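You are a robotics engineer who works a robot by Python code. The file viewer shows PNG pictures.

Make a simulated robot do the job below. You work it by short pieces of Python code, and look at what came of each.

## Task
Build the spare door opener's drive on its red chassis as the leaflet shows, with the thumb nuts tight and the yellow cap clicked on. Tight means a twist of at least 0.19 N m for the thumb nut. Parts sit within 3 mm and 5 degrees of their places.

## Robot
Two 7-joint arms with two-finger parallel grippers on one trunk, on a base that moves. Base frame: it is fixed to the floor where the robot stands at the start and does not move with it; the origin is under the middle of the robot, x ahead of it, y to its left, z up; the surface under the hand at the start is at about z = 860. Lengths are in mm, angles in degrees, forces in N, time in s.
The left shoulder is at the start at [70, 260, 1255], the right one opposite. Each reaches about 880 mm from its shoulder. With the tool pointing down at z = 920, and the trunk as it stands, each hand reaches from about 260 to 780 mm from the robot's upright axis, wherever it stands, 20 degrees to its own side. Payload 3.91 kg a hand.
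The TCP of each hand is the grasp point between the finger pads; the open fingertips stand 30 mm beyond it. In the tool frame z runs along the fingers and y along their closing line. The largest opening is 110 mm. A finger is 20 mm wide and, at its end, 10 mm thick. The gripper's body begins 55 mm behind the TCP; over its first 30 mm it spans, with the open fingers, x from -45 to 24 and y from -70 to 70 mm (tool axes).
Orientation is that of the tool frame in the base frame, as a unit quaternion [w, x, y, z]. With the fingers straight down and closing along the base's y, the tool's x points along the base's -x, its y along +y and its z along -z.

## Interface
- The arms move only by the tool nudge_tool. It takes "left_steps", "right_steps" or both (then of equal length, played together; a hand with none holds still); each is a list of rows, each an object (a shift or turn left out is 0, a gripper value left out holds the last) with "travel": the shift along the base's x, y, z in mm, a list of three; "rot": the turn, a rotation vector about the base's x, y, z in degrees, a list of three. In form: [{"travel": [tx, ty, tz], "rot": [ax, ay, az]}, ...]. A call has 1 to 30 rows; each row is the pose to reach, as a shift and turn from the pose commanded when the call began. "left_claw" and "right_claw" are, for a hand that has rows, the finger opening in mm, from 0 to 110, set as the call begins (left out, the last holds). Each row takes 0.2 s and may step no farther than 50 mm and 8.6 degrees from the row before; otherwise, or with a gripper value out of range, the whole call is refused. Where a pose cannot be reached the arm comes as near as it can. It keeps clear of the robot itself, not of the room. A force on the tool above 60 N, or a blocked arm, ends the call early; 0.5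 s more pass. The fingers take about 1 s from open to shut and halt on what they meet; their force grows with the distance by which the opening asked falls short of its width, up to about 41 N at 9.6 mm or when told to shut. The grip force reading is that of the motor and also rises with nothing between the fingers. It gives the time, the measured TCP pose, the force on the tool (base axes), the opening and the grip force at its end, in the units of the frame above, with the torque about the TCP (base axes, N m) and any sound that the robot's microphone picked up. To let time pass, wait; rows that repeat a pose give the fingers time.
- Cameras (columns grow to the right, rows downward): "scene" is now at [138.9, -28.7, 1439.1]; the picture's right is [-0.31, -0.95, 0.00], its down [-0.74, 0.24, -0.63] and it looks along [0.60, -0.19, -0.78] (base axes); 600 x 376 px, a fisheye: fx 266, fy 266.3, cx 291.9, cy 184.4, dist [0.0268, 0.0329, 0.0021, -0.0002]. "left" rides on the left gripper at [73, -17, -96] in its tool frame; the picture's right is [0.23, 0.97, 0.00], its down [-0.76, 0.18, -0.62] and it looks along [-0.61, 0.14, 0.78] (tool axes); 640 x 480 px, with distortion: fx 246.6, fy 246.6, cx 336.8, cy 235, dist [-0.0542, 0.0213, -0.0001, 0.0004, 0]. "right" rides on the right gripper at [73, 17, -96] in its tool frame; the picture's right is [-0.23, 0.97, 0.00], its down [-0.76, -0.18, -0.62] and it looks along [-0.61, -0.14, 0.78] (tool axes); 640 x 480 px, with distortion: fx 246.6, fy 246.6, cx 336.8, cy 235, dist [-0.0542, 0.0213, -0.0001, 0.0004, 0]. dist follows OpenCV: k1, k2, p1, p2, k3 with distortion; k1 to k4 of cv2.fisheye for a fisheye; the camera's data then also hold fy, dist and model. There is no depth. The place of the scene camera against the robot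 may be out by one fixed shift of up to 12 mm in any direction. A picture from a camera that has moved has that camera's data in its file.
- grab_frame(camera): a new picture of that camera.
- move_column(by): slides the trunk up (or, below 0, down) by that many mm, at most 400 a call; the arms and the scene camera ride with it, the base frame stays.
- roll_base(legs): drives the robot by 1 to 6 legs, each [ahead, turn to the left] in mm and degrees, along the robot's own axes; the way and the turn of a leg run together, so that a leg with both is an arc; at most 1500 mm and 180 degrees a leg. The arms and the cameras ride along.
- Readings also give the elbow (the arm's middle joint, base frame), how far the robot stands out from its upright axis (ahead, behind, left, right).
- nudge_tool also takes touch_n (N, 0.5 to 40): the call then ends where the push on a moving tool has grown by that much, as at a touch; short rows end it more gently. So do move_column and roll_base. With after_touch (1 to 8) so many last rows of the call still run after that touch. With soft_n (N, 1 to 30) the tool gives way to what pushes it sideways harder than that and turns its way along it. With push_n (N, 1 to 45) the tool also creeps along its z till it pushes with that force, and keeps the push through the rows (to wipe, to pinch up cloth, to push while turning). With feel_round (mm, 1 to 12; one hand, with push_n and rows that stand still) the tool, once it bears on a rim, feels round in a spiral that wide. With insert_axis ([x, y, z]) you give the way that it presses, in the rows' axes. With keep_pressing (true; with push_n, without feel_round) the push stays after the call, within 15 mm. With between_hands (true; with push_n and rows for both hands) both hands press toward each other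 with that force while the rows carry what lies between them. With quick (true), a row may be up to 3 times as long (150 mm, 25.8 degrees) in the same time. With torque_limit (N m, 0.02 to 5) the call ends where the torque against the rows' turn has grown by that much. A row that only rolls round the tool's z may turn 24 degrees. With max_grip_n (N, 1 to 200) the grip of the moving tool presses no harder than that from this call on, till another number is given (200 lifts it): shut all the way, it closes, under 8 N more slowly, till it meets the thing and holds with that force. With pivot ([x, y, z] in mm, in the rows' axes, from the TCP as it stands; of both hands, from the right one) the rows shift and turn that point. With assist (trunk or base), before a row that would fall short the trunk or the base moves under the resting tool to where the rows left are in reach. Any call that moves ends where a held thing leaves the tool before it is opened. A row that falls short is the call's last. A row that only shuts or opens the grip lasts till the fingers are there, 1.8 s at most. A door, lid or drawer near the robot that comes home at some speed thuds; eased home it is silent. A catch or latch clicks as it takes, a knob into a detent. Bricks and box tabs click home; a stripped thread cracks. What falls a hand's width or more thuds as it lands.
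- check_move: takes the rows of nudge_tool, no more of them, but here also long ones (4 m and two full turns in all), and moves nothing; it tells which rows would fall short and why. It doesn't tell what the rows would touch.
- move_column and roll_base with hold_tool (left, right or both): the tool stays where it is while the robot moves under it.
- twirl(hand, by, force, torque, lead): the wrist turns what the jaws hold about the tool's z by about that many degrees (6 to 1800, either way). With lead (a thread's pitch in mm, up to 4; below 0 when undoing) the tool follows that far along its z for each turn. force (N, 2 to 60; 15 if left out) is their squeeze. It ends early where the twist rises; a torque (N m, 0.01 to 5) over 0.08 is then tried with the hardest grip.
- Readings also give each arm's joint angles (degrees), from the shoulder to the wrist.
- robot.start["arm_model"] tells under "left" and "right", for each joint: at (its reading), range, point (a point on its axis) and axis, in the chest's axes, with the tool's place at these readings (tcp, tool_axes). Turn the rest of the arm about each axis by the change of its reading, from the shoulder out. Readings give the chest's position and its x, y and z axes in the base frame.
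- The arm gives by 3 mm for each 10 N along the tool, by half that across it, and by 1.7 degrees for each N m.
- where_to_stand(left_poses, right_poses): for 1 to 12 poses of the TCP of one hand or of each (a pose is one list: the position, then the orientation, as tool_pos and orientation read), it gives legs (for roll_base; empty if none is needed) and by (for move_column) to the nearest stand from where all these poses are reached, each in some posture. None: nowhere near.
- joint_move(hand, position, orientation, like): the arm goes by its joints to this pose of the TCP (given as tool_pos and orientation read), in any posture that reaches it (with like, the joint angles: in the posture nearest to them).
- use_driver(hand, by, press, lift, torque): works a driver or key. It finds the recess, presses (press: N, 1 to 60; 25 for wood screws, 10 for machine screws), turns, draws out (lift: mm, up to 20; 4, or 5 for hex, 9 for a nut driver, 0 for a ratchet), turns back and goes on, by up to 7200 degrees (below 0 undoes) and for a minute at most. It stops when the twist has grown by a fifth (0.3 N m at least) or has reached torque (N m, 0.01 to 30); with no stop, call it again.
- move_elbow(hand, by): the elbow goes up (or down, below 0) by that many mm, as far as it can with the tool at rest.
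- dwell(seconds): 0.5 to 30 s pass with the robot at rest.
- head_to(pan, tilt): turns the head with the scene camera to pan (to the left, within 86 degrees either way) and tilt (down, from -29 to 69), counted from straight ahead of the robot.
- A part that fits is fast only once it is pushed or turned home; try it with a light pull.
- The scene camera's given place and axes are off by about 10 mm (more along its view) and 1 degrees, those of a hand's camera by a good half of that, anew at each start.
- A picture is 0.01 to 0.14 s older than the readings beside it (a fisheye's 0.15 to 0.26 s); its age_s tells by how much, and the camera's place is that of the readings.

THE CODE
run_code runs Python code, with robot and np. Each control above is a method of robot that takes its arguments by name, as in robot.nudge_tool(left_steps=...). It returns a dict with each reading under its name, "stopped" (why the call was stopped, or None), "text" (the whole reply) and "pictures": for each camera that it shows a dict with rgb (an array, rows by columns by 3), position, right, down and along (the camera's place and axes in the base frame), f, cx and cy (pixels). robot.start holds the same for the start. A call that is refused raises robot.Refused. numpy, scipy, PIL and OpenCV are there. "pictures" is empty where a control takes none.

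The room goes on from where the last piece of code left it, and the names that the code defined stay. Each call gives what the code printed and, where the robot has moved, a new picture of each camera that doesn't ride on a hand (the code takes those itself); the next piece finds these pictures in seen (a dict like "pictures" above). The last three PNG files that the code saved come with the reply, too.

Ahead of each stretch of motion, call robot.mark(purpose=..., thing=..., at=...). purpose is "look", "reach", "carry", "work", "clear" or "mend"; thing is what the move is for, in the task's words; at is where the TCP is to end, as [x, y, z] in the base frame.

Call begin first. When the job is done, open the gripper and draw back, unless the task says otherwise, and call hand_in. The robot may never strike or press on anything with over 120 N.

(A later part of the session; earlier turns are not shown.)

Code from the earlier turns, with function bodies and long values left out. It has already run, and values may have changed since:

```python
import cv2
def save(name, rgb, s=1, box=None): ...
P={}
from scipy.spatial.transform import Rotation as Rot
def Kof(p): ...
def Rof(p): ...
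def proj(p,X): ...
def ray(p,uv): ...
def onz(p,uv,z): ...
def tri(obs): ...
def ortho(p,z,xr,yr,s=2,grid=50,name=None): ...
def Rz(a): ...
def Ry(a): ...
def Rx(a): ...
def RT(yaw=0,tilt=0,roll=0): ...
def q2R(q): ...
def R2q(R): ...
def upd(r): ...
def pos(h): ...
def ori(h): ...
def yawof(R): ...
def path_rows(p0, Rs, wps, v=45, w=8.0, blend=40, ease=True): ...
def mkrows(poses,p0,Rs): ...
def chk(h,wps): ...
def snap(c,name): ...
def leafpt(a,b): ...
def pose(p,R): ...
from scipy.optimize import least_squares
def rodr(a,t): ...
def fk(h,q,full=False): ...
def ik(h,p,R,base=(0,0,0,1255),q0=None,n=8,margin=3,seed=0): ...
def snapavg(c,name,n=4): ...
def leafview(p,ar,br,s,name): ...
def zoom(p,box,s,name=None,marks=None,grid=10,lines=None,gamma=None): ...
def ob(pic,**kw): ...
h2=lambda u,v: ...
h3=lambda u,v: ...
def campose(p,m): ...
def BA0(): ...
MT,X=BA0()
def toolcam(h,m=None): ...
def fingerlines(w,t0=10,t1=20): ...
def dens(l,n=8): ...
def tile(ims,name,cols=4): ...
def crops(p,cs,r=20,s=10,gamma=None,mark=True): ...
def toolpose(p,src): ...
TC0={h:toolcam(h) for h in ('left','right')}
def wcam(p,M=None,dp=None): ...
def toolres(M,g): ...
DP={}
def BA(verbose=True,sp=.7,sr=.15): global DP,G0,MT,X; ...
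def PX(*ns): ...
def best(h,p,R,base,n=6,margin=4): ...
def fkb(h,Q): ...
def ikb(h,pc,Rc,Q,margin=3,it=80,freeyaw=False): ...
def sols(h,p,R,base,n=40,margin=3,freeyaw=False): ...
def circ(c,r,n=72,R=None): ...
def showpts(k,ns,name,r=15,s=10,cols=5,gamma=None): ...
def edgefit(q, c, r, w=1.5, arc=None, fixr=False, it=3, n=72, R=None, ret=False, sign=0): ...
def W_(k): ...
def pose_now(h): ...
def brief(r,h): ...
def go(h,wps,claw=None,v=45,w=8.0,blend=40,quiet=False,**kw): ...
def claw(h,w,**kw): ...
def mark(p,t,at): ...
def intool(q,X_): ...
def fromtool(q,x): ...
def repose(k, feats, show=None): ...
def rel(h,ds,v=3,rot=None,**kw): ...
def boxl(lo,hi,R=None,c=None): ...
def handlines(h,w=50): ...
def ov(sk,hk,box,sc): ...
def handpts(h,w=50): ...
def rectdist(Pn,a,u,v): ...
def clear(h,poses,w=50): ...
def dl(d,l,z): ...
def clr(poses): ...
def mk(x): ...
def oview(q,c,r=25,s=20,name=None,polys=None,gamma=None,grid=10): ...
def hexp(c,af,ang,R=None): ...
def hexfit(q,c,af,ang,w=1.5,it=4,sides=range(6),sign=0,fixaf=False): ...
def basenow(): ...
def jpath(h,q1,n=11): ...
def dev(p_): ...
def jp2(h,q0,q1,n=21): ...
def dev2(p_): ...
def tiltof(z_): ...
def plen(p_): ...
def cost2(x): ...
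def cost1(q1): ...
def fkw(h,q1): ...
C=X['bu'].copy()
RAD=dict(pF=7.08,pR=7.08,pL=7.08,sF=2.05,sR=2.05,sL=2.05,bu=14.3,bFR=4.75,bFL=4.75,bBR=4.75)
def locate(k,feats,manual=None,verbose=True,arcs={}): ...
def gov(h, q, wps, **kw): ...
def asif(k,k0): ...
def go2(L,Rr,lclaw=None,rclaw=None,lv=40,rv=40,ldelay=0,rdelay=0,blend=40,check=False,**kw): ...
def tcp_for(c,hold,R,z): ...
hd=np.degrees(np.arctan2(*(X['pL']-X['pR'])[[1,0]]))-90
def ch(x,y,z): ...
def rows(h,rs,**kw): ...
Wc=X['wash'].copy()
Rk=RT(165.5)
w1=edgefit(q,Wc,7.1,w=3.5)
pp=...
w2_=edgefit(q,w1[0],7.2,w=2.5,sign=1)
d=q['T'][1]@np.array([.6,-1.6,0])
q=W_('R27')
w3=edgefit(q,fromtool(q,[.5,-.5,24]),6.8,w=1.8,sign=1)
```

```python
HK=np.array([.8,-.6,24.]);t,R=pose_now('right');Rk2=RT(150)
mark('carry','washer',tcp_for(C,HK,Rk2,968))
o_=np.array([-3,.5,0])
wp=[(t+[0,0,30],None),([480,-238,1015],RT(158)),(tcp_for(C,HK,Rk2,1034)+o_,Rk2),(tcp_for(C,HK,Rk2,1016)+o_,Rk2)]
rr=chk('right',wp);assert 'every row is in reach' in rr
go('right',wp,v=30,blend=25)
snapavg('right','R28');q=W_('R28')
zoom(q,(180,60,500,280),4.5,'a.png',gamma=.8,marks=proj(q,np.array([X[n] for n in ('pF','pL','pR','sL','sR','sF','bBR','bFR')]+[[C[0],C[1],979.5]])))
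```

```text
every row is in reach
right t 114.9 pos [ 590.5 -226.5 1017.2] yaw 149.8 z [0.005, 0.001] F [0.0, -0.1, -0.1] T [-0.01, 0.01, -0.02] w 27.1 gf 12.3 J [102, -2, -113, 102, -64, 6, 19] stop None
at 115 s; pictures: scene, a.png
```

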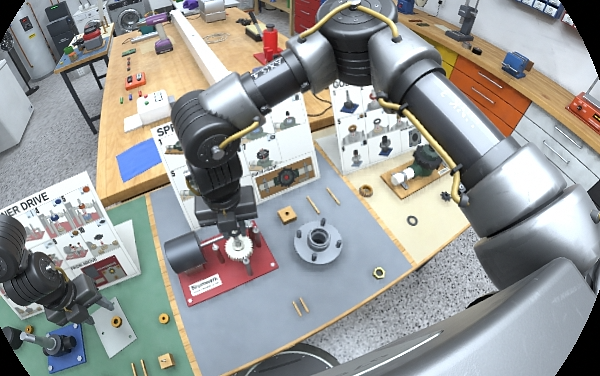

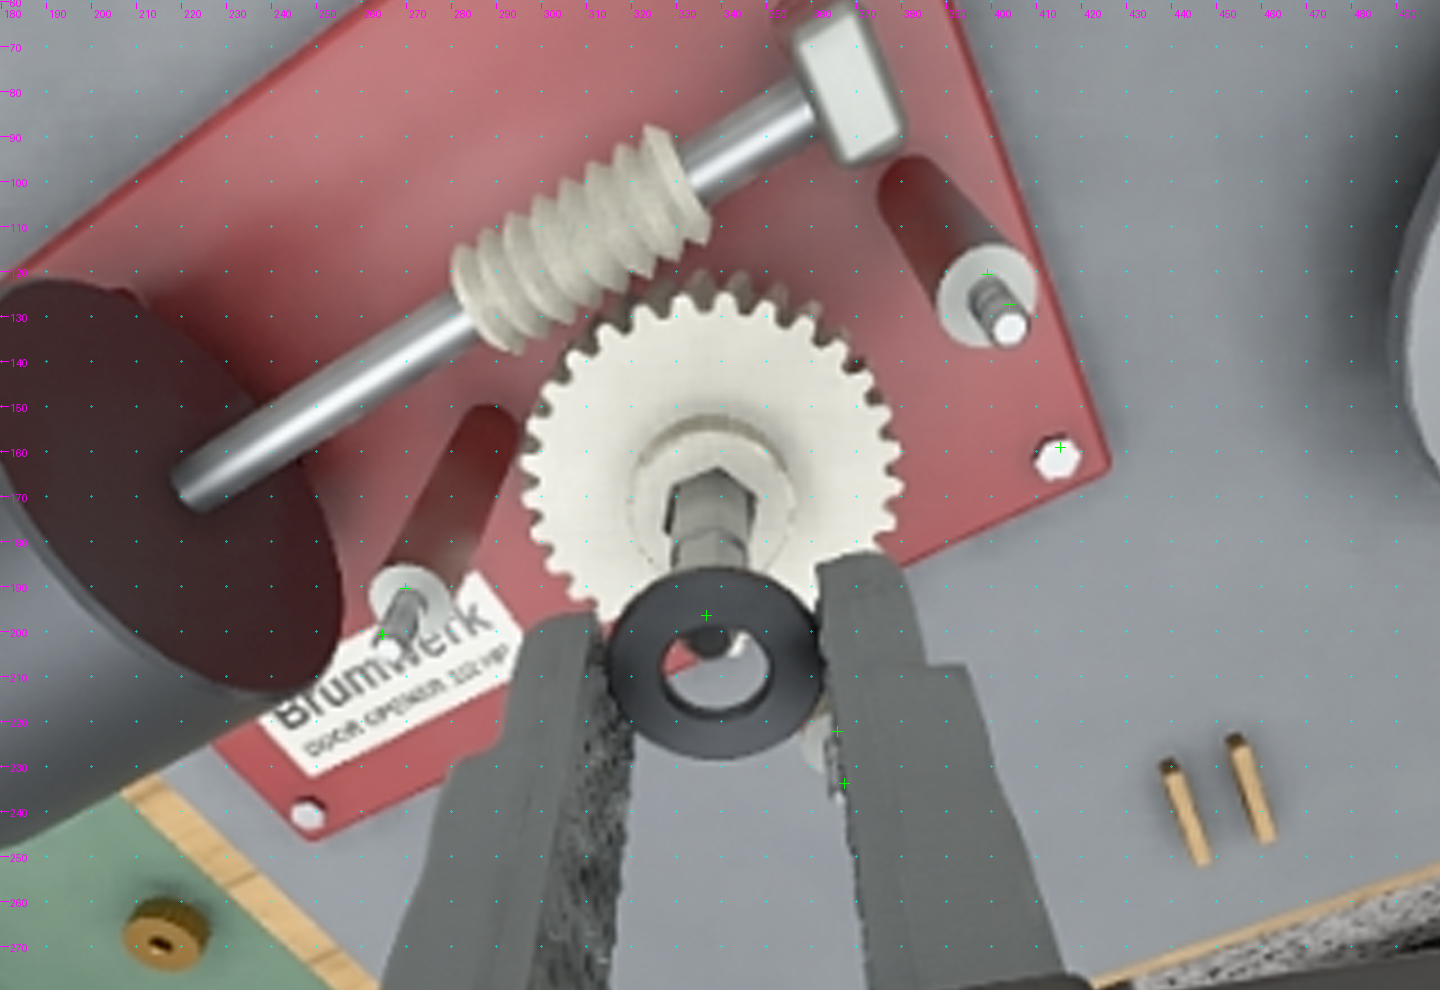

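```python
def bias(R): 
    R=R.as_matrix() if isinstance(R,Rot) else R
    b=1.7*(R[:,0]-np.array([-.95,.2,0]));b[2]=0;return b
def locate(k,feats,manual=None,verbose=True,arcs={}):
    d0=np.r_[bias(toolpose(P[k],'pic')[1]),0,0,0];DP[k]=d0.copy();O={}
    for it,w in enumerate((2.8,1.0,.8)):
        q=W_(k);O=dict(manual or {})
        for n in feats:
            if it==0 and (n[0]=='s' or manual): continue
            d=q['position']-X[n];a=np.degrees(np.arctan2(d[1],d[0]))
            arc=arcs.get(n,[(a-125,a+125)] if n[0]=='p' and len(n)==2 else None)
            f_=edgefit(q,X[n],RAD[n],w=min(w,.8) if n[0]=='s' else w,arc=arc,fixr=True);O[n]=proj(q,f_[0])
        ns=list(O);XX=np.array([X[n] for n in ns]);uv=np.array([O[n] for n in ns])
        s=least_squares(lambda d:np.r_[((proj(wcam(P[k],None,d),XX)-uv)/.25).ravel(),(d-d0)/np.array([1.3,1.3,1.0,.12,.12,.12])],DP[k],loss='soft_l1');DP[k]=s.x
    q=W_(k);P[k]['O']=O
    if verbose: print(k,'dp',DP[k],'true tcp',q['T'][0],'res',{n:np.round(proj(q,X[n])-O[n],1).tolist() for n in ns})
    return q
q=locate('R28',['pR','pL','sR','bFR','bFL'])
w4=edgefit(q,fromtool(q,HK),13.5,w=1.2,arc=[(-90,20),(100,200)]);print(w4,intool(q,w4[0]))
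err=tcp_for(C,HK,Rk2,0)[:2]-q['T'][0][:2];print(err)
if np.linalg.norm(err)<2.5:
    d=np.r_[err*.7,0]
    r=rel('right',[d+[0,0,-5],d+[0,0,-53]],v=5,touch_n=3)
    snapavg('right','R29');q=locate('R29',['pR','sR','bFR'])
    print(tcp_for(C,HK,Rk2,0)[:2]-q['T'][0][:2])
zoom(q,(270,130,430,280),6,'a.png',gamma=.8)
```

```text
R28 dp [ 2.6  -1.81  0.57 -0.    0.03  0.08] true tcp [ 593.14 -228.32 1017.73] res {'pR': [-0.0, -0.1], 'pL': [0.1, 0.2], 'sR': [-0.1, -0.0], 'bFR': [0.2, 0.0], 'bFL': [-0.1, -0.0]}
(array([ 594.54, -228.63,  993.74]), 14.27, 0.06) [ 1.28 -0.37 24.  ]
[-1.2   2.37]
at 115 s; pictures: a.png
```

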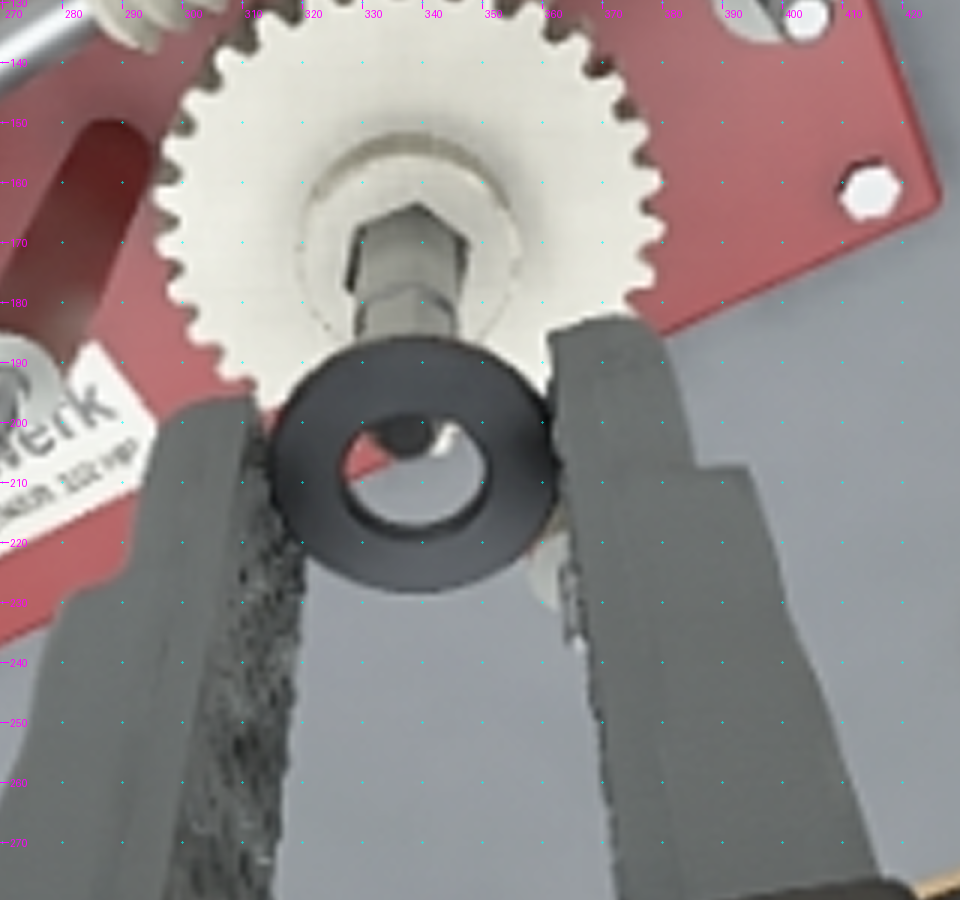

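```python
d=np.r_[err*.85,0]
r=rel('right',[d+[0,0,-6],d+[0,0,-28]],v=6,touch_n=3)
snapavg('right','R29');q=locate('R29',['pR','pL','sR','bFR'])
err=tcp_for(C,HK,Rk2,0)[:2]-q['T'][0][:2];print(err)
im1=zoom(q,(290,150,400,260),7,gamma=.8)
if np.linalg.norm(err)<1.8 and not r['stopped']:
    d=np.r_[err*.7,0]
    r=rel('right',[d+[0,0,-3],d+[0,0,964.5-q['T'][0][2]]],v=4,touch_n=3)
    snapavg('right','R30');q=locate('R30',['pR','sR','bFR'])
    print(tcp_for(C,HK,Rk2,0)[:2]-q['T'][0][:2])
tile([im1,zoom(q,(290,150,400,260),7,gamma=.8)],'a.png',2)
```

```text
right t 116.8 pos [ 588.6 -224.9  990.4] yaw 149.8 z [0.004, 0.001] F [0.6, 0.8, -0.1] T [0.0, -0.01, 0.02] w 27.1 gf 12.6 J [98, -3, -115, 101, -63, 4, 18] stop None
R29 dp [ 2.52 -1.36 -0.82  0.01  0.02  0.12] true tcp [ 591.11 -226.22  989.61] res {'pR': [0.1, -0.1], 'pL': [0.1, 0.1], 'sR': [-0.2, -0.0], 'bFR': [0.0, 0.0]}
[0.83 0.26]
right t 118.7 pos [ 588.6 -223.9  972.7] yaw 149.8 z [0.004, -0.0] F [-0.2, 0.9, 0.0] T [0.02, 0.0, -0.01] w 27.1 gf 12.6 J [96, -4, -116, 99, -63, 2, 17] stop stopped in row 7 (right hand): the force on the tool changed by as much as was asked; the commanded pose now lies on the row's line, as far along as the tool got
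    stopped in row 7 (right hand) : the force on the tool changed by as much as was asked; the commanded pose now lies on the row's line, as far along as the tool got
R30 dp [ 3.97 -1.73 -0.31 -0.02  0.05  0.01] true tcp [ 592.55 -225.67  972.37] res {'pR': [0.1, 0.0], 'sR': [-0.2, -0.1], 'bFR': [0.1, 0.1]}
[-0.62 -0.28]
at 119 s; pictures: scene, a.png
```

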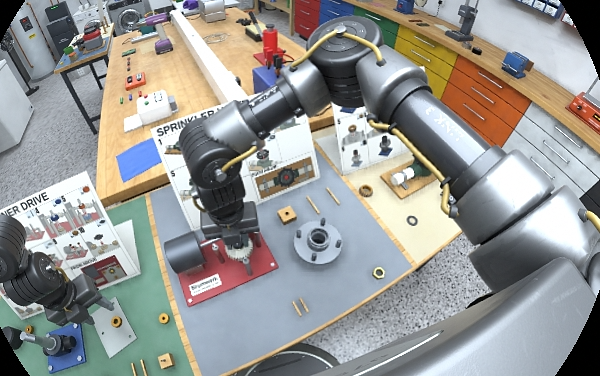

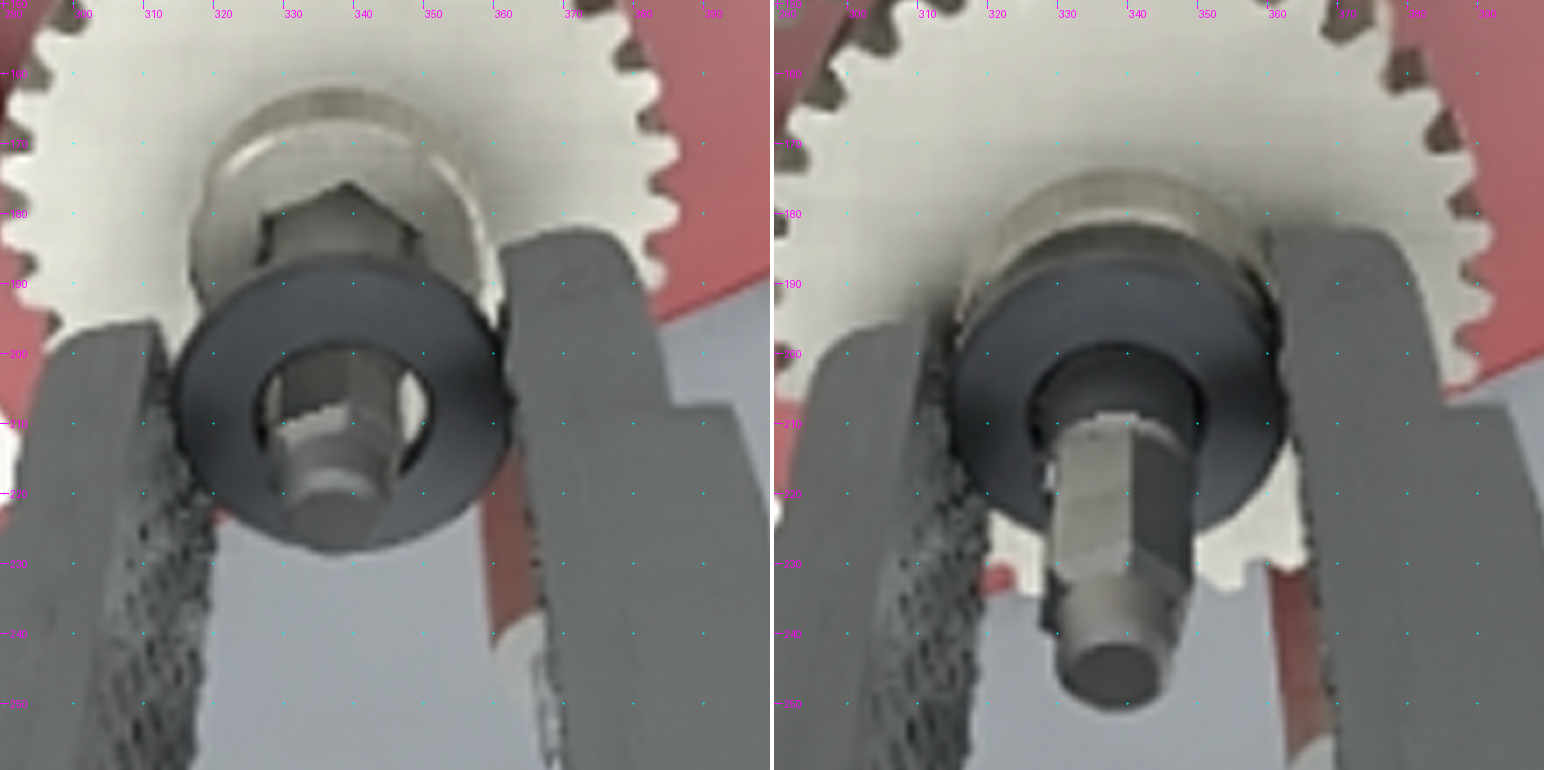

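```python
t,R=pose_now('right')
mark('clear','washer',[t[0],t[1],1024])
claw('right',42)
snapavg('right','R31');q1=locate('R31',['pR','sR','bFR'])
go('right',[([t[0],t[1],1024],None)],v=30)
snapavg('right','R32',6);q=locate('R32',['pR','pL','sR','bFR','bFL'])
ims=[]
for qq in (q1,q):
    print(edgefit(qq,[C[0],C[1],941.3],13.8,w=2,arc=[(-130,60)]))
    ims.append(zoom(qq,(290,135,400,260),7,gamma=.8,lines=[proj(qq,circ([C[0],C[1],941.3],13.8)),proj(qq,hexp([C[0],C[1],971],9,6))],marks=[proj(qq,[C[0],C[1],979.5])]))
tile(ims,'a.png',2)
```

```text
right t 119.3 pos [ 589.2 -222.9  973.1] yaw 149.8 z [0.003, 0.002] F [-0.1, 0.6, 0.3] T [0.0, -0.01, 0.01] w 42.4 gf 0.1 J [96, -4, -116, 99, -63, 2, 17] stop None
    left_mean force : [0.41, -0.24, 0.11]
    right_mean force : [-0.03, 0.16, 0.69]
R31 dp [ 2.95 -3.54 -0.45 -0.11  0.01  0.06] true tcp [ 592.14 -226.46  972.66] res {'pR': [0.1, 0.1], 'sR': [-0.2, -0.0], 'bFR': [0.1, -0.1]}
right t 120.3 pos [ 587.1 -225.5 1022.8] yaw 149.8 z [0.006, 0.001] F [0.2, 0.3, 0.0] T [-0.04, 0.0, 0.02] w 42.4 gf 0.1 J [102, -2, -112, 103, -66, 6, 19] stop None
R32 dp [ 3.97 -1.48 -0.6  -0.01 -0.01  0.05] true tcp [ 591.06 -227.01 1022.23] res {'pR': [-0.0, -0.1], 'pL': [0.1, 0.2], 'sR': [-0.1, -0.0], 'bFR': [0.1, 0.0], 'bFL': [-0.1, -0.1]}
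(array([ 593.54, -225.55,  941.3 ]), 13.98, 0.07)
(array([ 593.12, -225.64,  941.3 ]), 14.01, 0.04)
at 120 s; pictures: scene, a.png
```

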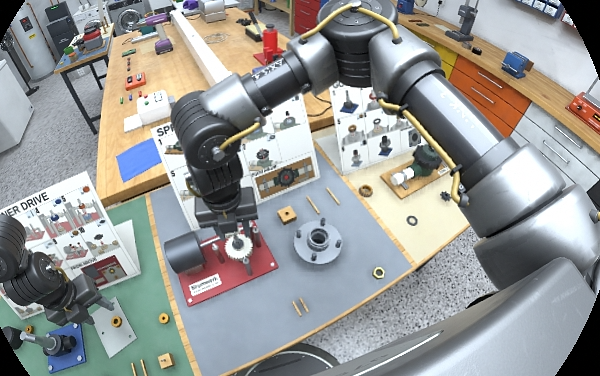

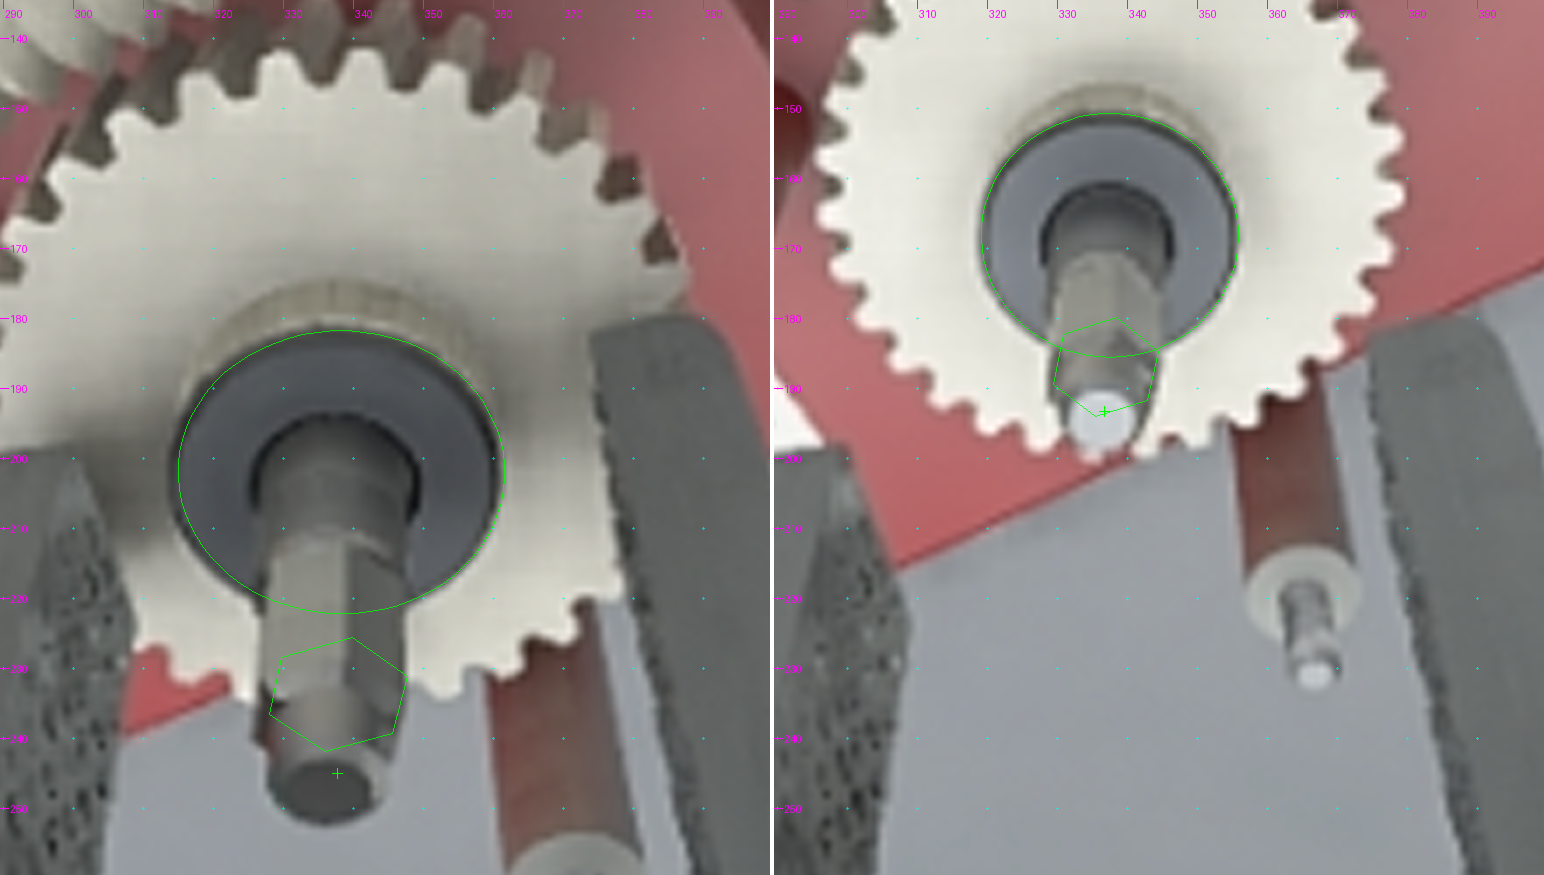

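```python
print('valve',tri([(W_('R1'),(181,215.5)),(W_('scene0'),h3(1546,422))]))
snapavg('left','L22');q=W_('L22');pc=edgefit(q,pp['plC'][0],13.6,w=2.5);print(pc,intool(q,pc[0]))
Rp=RT(-178.8);tg=np.array([pc[0][0]-.3,pc[0][1],893.3]);mark('reach','plate',tg)
S_=X['spr']
go2([(tg+[0,0,35],Rp),(tg,Rp)],[([440,-520,1030],RT(75)),([S_[0]+5,S_[1]+40,990],RT(0)),([S_[0],S_[1],945],RT(-5))],rclaw=56,lv=16,ldelay=15,blend=25)
snapavg('left','L23');q=W_('L23');pc2=edgefit(q,pc[0],13.6,w=2.5);print(pc2,intool(q,pc2[0]))
zoom(q,(180,40,480,280),4,'a.png',lines=[proj(q,circ(pc2[0],13.6))])
snapavg('right','R33');qr=W_('R33');zoom(qr,(0,0,640,330),2,'b.png',grid=20);oview(qr,S_,28,16,'c.png',gamma=.7)
```

```text
valve (array([ 426.87, -859.88, 1020.44]), [array([-0.1,  0. ]), array([-0.1, -0. ])])
(array([651.53, 139.36, 871.6 ]), 13.61, 0.14) [-3.83 -1.7  93.47]
left t 125.3 pos [649.3 139.5 892.5] yaw -178.9 z [0.003, -0.001] F [-0.1, 0.9, -0.8] T [-0.01, 0.0, 0.01] w 49.3 gf 0.1 J [84, 56, -122, 125, -60, -24, 0] stop None
right t 125.3 pos [ 306.7 -827.1  945.3] yaw -4.8 z [0.001, 0.002] F [-1.1, -0.6, 0.4] T [0.01, -0.02, -0.03] w 56.4 gf 0.0 J [95, 69, -126, 69, -61, 13, 73] stop None
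(array([651.71, 139.43, 871.6 ]), 13.19, 0.15) [ 2.3   0.09 20.89]
at 125 s; pictures: scene, a.png, b.png, c.png
```

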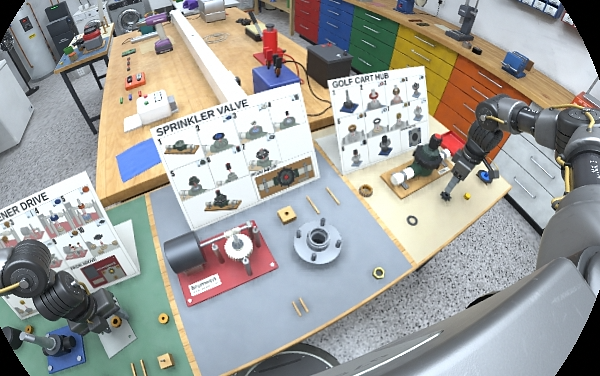

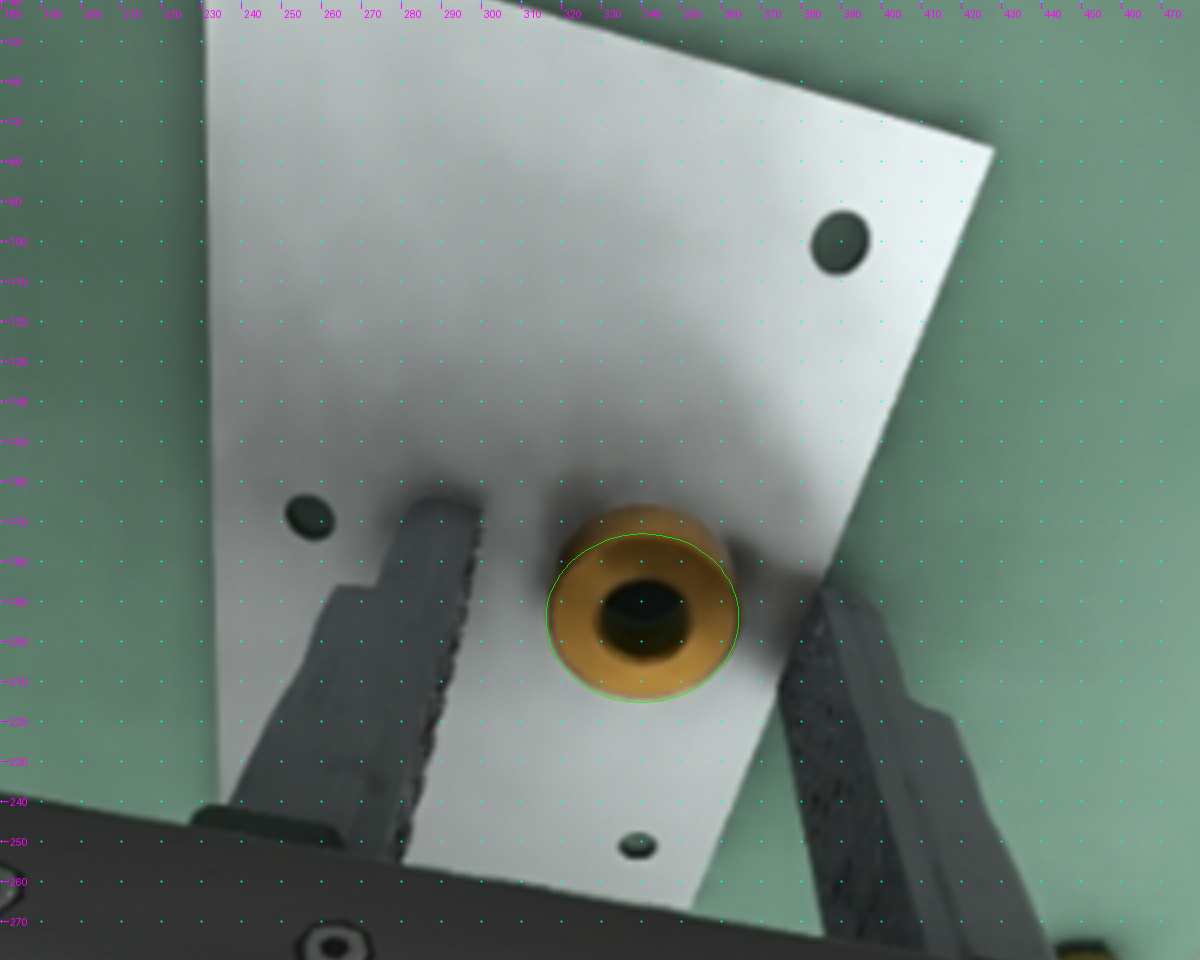

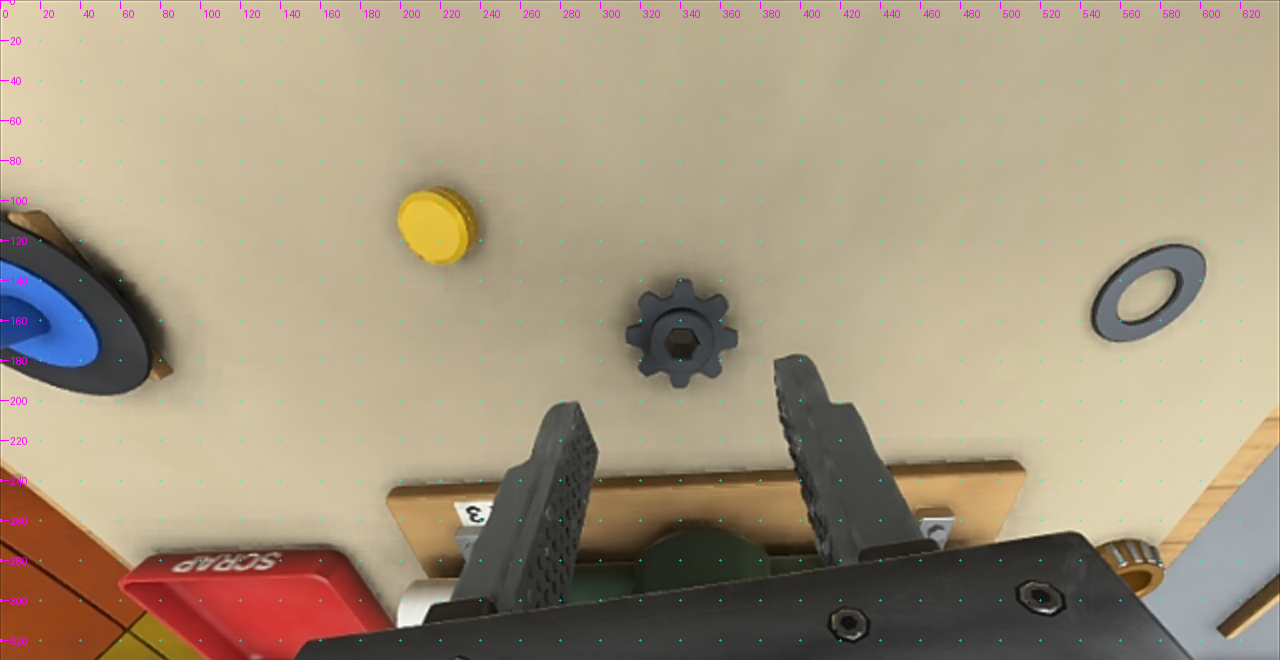

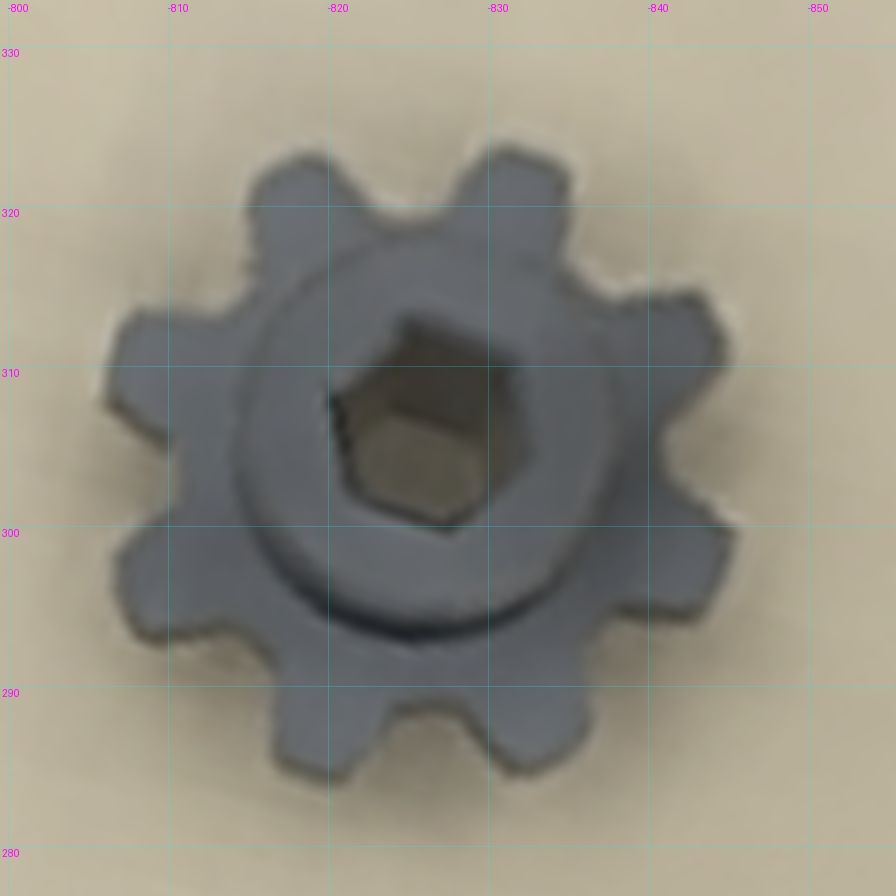

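```python
PM={n:Rz(-hd).apply(np.r_[(X[m]-C)[:2],0]) for n,m in (('A','pR'),('B','pL'),('F','pF'))};print(PM)
def tview(k):
    q=campose(TC0[P[k]['cam']],MT[P[k]['cam']]);q['rgb']=P[k]['rgb'];return q
def platefit(k,t0,R0_,flat=.3):
    q=tview(k);t,R=np.array(t0,float),R0_
    for it,w in enumerate((2.2,1,.8)):
        uv={}
        for n in PM:
            c=t+R.apply(PM[n]);f_=edgefit(q,c,3.5,w=w,R=R.as_matrix(),fixr=True);uv[n]=proj(q,f_[0])
        def f(x):
            Rn=Rot.from_rotvec(np.radians(x[3:]))*R0_
            return np.r_[np.concatenate([proj(q,x[:3]+Rn.apply(PM[n]))-uv[n] for n in PM])/.25,x[3:5]/flat]
        s=least_squares(f,np.r_[t,0,0,0]);t=s.x[:3];R=Rot.from_rotvec(np.radians(s.x[3:]))*R0_
    print(k,'plate in tool',t,'drot',s.x[3:],'res',s.fun.round(1));return t,R
RP0=Rp.inv()*Rz(hd-74.13)
tp_,Rpt=platefit('L23',[1.5,0,31.5],RP0)
print(edgefit(tview('L23'),tp_+[0,0,-9],13.5,w=1.5,R=Rpt.as_matrix()))
if abs(tp_[0])<2.5 and tp_[2]<33:
    claw('left',0,max_grip_n=200)
    snapavg('left','L24');tp_,Rpt=platefit('L24',tp_,RP0)
    q=tview('L24');zoom(q,(180,40,480,280),4,'a.png',lines=[proj(q,circ(tp_+Rpt.apply(PM[n]),3.5)) for n in PM])
```

```text
{'A': array([ 12.29, -51.71,   0.  ]), 'B': array([12.29, 52.18,  0.  ]), 'F': array([-49.43,   0.49,   0.  ])}
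L23 plate in tool [ 1.07  0.08 32.81] drot [ 0.15  0.17 -0.28] res [ 0.1  0.5 -0.2  0.   0.2 -0.4  0.5  0.6]
(array([ 0.66,  0.51, 23.81]), 13.54, 0.13)
left t 126.1 pos [648.9 138.6 893. ] yaw -178.9 z [0.001, -0.001] F [0.3, -1.4, -0.5] T [0.09, -0.09, -0.04] w 27.4 gf 40.8 J [84, 56, -122, 125, -60, -24, 0] stop None
    left_mean force : [0.04, -0.08, 0.24]
    right_mean force : [-0.3, 0.0, -0.1]
L24 plate in tool [ 1.07 -0.18 32.88] drot [ 0.12  0.14 -0.25] res [ 0.1  0.4 -0.2  0.   0.1 -0.3  0.4  0.5]
at 126 s; pictures: scene, a.png
```

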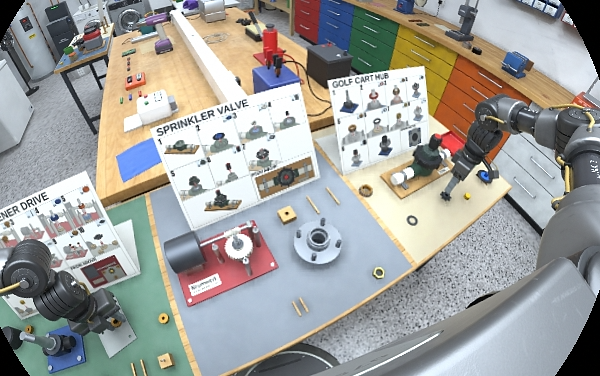

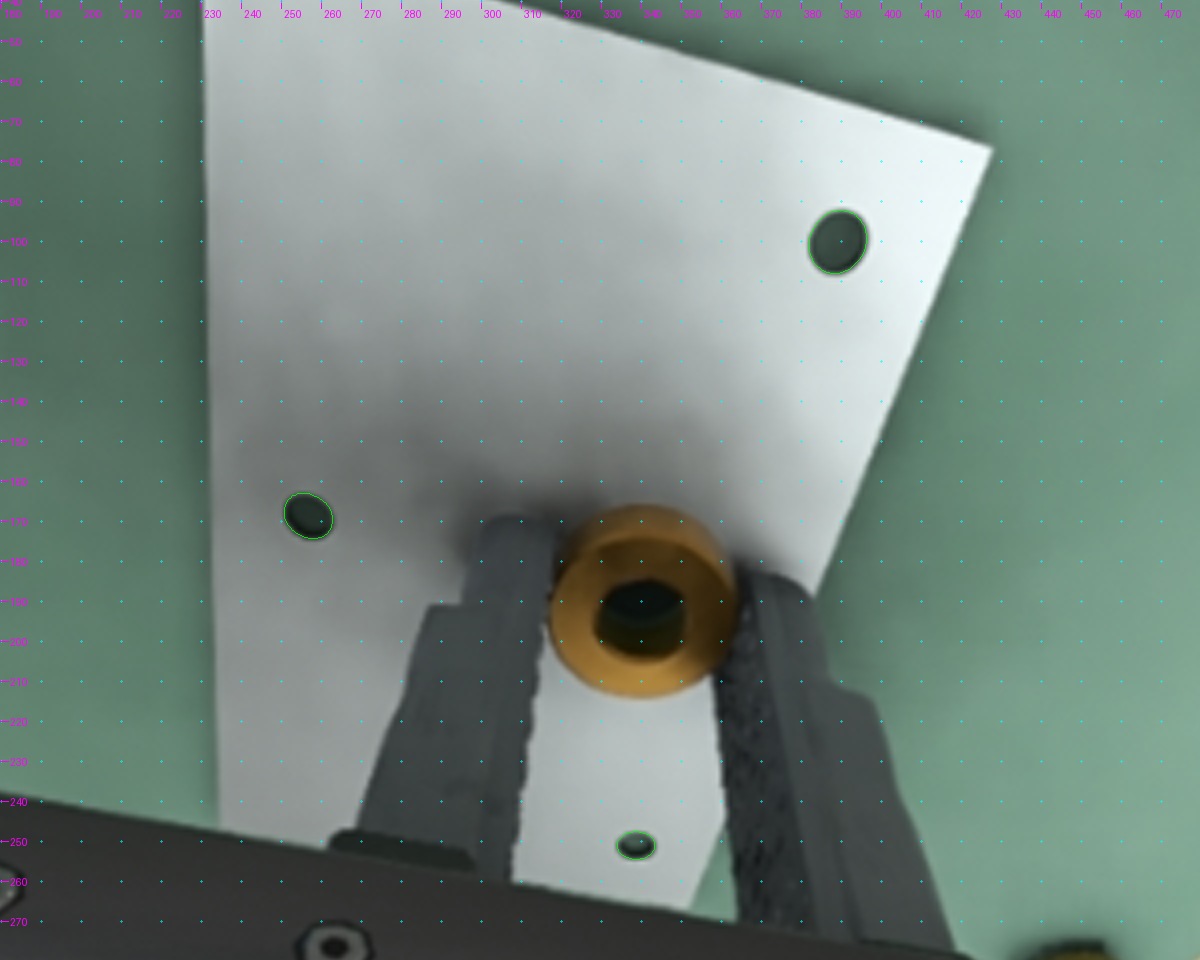

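```python
t,R=pose_now('left')
Rpl=Rz(hd)*Rpt.inv();print(yawof(Rpl),Rpl.as_matrix()[:,2])
mark('carry','plate',tcp_for(C,tp_,Rpl,981))
wp=[(t+[0,0,35],None),([635,40,1025],RT(-150))]
rr=chk('left',wp+[(tcp_for(C,tp_,Rpl,1040),Rpl)]);assert 'every row is in reach' in rr
go('left',wp,v=28,blend=25)
snapavg('left','L25');tp_,Rpt=platefit('L25',tp_,RP0,flat=2)
Rpl=Rz(hd)*Rpt.inv();print(yawof(Rpl),Rpl.as_matrix()[:,2])
if abs(tp_[2]-33)<1.5 and abs(Rpl.as_matrix()[2,2])>.9994:
    go('left',[(tcp_for(C,tp_,Rpl,1042)-bias(Rpl),Rpl),(tcp_for(C,tp_,Rpl,1025)-bias(Rpl),Rpl)],v=30,blend=25)
snapavg('left','L26');q=W_('L26')
zoom(q,(0,0,640,330),2.5,'a.png',grid=20,marks=proj(q,np.array(list(X.values()))))
```

```text
-104.92161971975686 [ 0. -0. -1.]
every row is in reach
left t 128.2 pos [ 638.    40.3 1026.6] yaw -149.9 z [-0.003, 0.005] F [0.0, -0.5, -3.0] T [-0.08, -0.03, -0.03] w 27.4 gf 41.0 J [102, 40, -114, 137, -72, -5, 59] stop None
L25 plate in tool [ 1.09 -0.11 32.91] drot [ 0.57  0.11 -0.18] res [ 0.1  0.  -0.   0.  -0.  -0.1  0.3  0.1]
-104.84605683656491 [ 0.01 -0.   -1.  ]
left t 131.1 pos [ 589.6 -229.5 1023.5] yaw -104.8 z [0.017, -0.006] F [1.4, -0.3, -3.6] T [-0.01, -0.04, -0.02] w 27.4 gf 41.0 J [100, -2, -109, 102, -69, 5, 113] stop None
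at 131 s; pictures: scene, a.png
```

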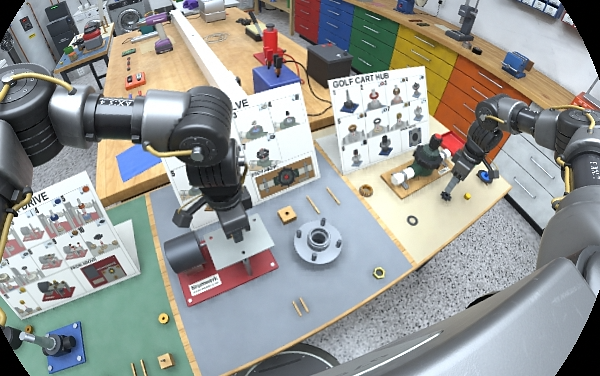

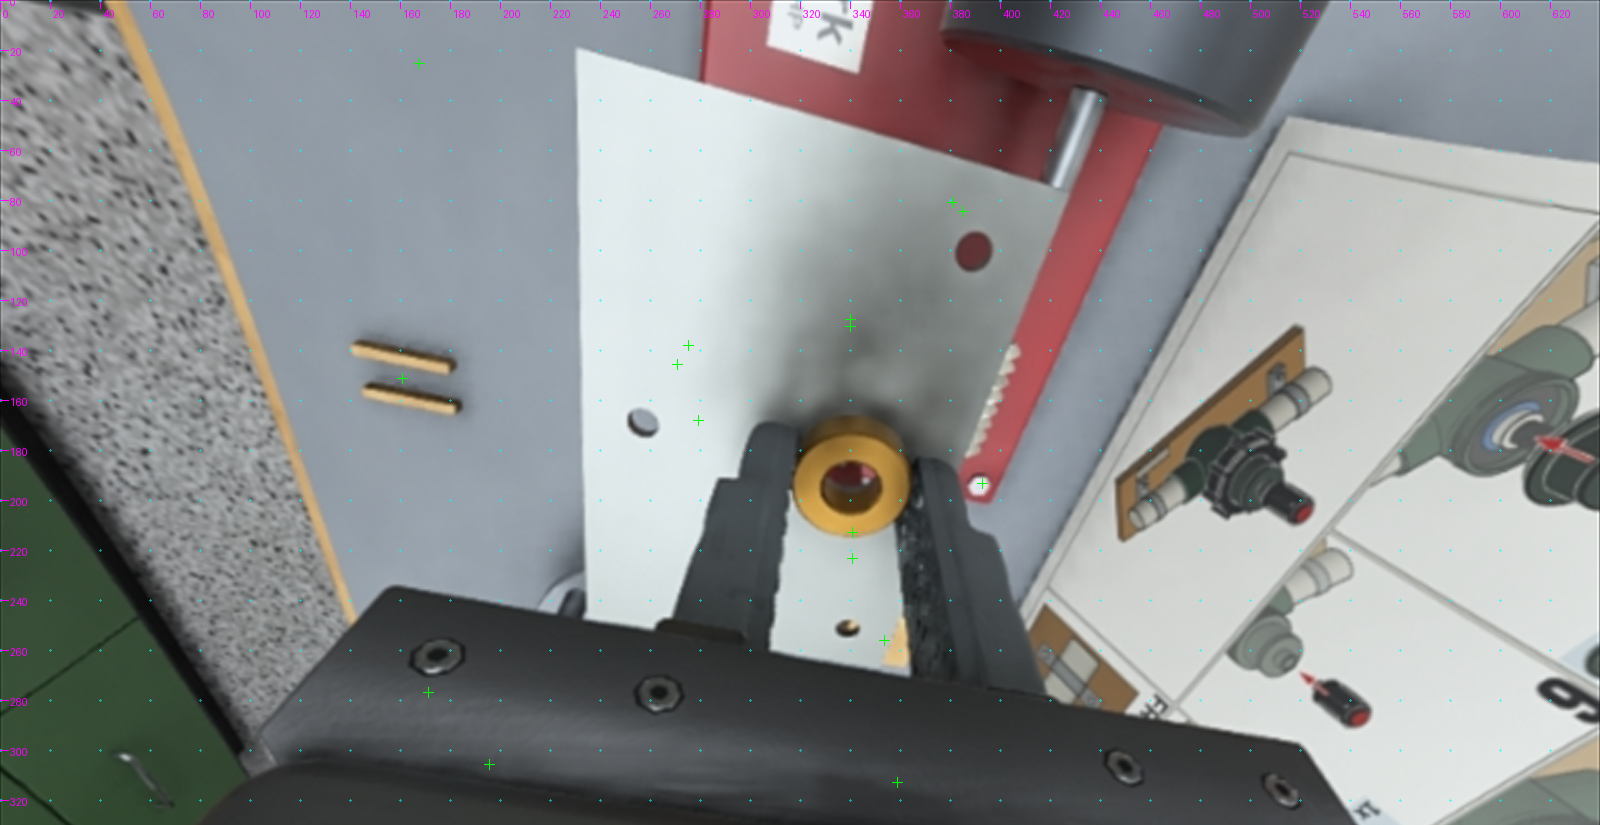

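```python
def corner(k,uv,win=3):
    g_=P[k]['rgb'][...,1].astype(np.float32);c=np.array([[uv]],np.float32)
    cv2.cornerSubPix(g_,c,(win+1,win+1),(-1,-1),(3,40,.01));cv2.cornerSubPix(g_,c,(win,win),(-1,-1),(3,40,.01));return c[0,0].astype(float)
for n,a,b in (('lb1',(389.7,50.2),(435.5,101.5)),('lb2',(400.3,84.5),(425.5,137.5))):
    Xn,_=tri([(W_('L7'),a),(W_('R6'),b)])
    obs=[(W_(k),corner(k,proj(W_(k),Xn))) for k in ('L7','R6','L10','L19','R16','R24','R8','L17')]
    X[n],e_=tri(obs);print(n,X[n],np.array(e_).tolist())
man={n:corner('L26',uv) for n,uv in (('lb1',(306.8,18)),('lb2',(343.5,28.8)))}
q=locate('L26',['bBR'],manual=man)
tp_,Rpt=platefit('L26',tp_,RP0,flat=1)
def platestat(q):
    c=fromtool(q,tp_);Rw_=Rot.from_matrix(q['T'][1])*Rpt;e_=(Rz(hd)*Rw_.inv()).as_rotvec(degrees=True);print('plate centre',c,'to go',(C-c)[:2],'rot to go',e_);return np.r_[(C-c)[:2],0],e_
platestat(q)
```

```text
lb1 [ 568.72 -142.32  866.87] [[0.2, -0.1], [-0.2, 0.0], [-0.1, -0.2], [-0.1, -0.4], [-0.1, 0.1], [0.0, -0.0], [0.0, 0.4], [0.2, 0.1]]
lb2 [ 597.84 -149.69  865.99] [[0.0, -0.2], [-0.3, -0.1], [0.0, -0.1], [-0.1, 0.2], [-0.1, -0.0], [0.2, 0.1], [-0.0, 0.1], [0.2, -0.1]]
L26 dp [ 1.5   1.12 -0.24  0.    0.02  0.02] true tcp [ 591.09 -228.34 1023.26] res {'lb1': [-0.1, 0.1], 'lb2': [0.1, -0.1], 'bBR': [-0.0, -0.0]}
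L26 plate in tool [ 1.03 -0.19 32.88] drot [ 0.17  0.25 -0.26] res [-0.   0.1 -0.  -0.   0.  -0.   0.2  0.3]
plate centre [ 591.73 -227.49  990.38] to go [1.2  1.65] rot to go [ 0.04  0.86 -0.21]
at 131 s; pictures: none, as the robot has not moved
```

```python
def platemove(q,dz,gain=.9,v=5,first=-4,**kw):
    d,e_=platestat(q);t,R=pose_now('left');Rn=Rot.from_rotvec(np.radians(e_*gain))*R
    tn=t+R.apply(tp_)-Rn.apply(tp_)+d*gain
    return go('left',[(tn+[0,0,first],Rn),(tn+[0,0,dz],Rn)],v=v,**kw)
r=platemove(q,-23.5,touch_n=5)
snapavg('left','L27');DP['L27']=DP['L26'].copy();q=W_('L27')
man={n:corner('L27',proj(q,X[n])) for n in ('lb1','lb2')}
q=locate('L27',[],manual=man);platestat(q)
ms=proj(q,np.array([X[n] for n in ('sF','sL','sR','lb1','lb2','bBR')]))
zoom(q,(220,0,460,280),4,'a.png',marks=ms)
tile(crops(q,ms[:3],15,14),'b.png',3)
```

```text
plate centre [ 591.73 -227.49  990.38] to go [1.2  1.65] rot to go [ 0.04  0.86 -0.21]
left t 132.9 pos [ 591.1 -226.4 1000. ] yaw -105.2 z [0.005, -0.006] F [0.6, 0.8, -3.3] T [-0.04, -0.05, 0.01] w 27.4 gf 40.4 J [97, -2, -111, 101, -68, 3, 111] stop None
L27 dp [ 0.47  0.39  0.42 -0.01  0.02  0.06] true tcp [ 591.56 -226.02 1000.38] res {'lb1': [-0.3, 0.3], 'lb2': [0.2, -0.2]}
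plate centre [ 591.79 -225.19  967.49] to go [ 1.14 -0.64] rot to go [0.08 0.17 0.18]
at 133 s; pictures: scene, a.png, b.png
```

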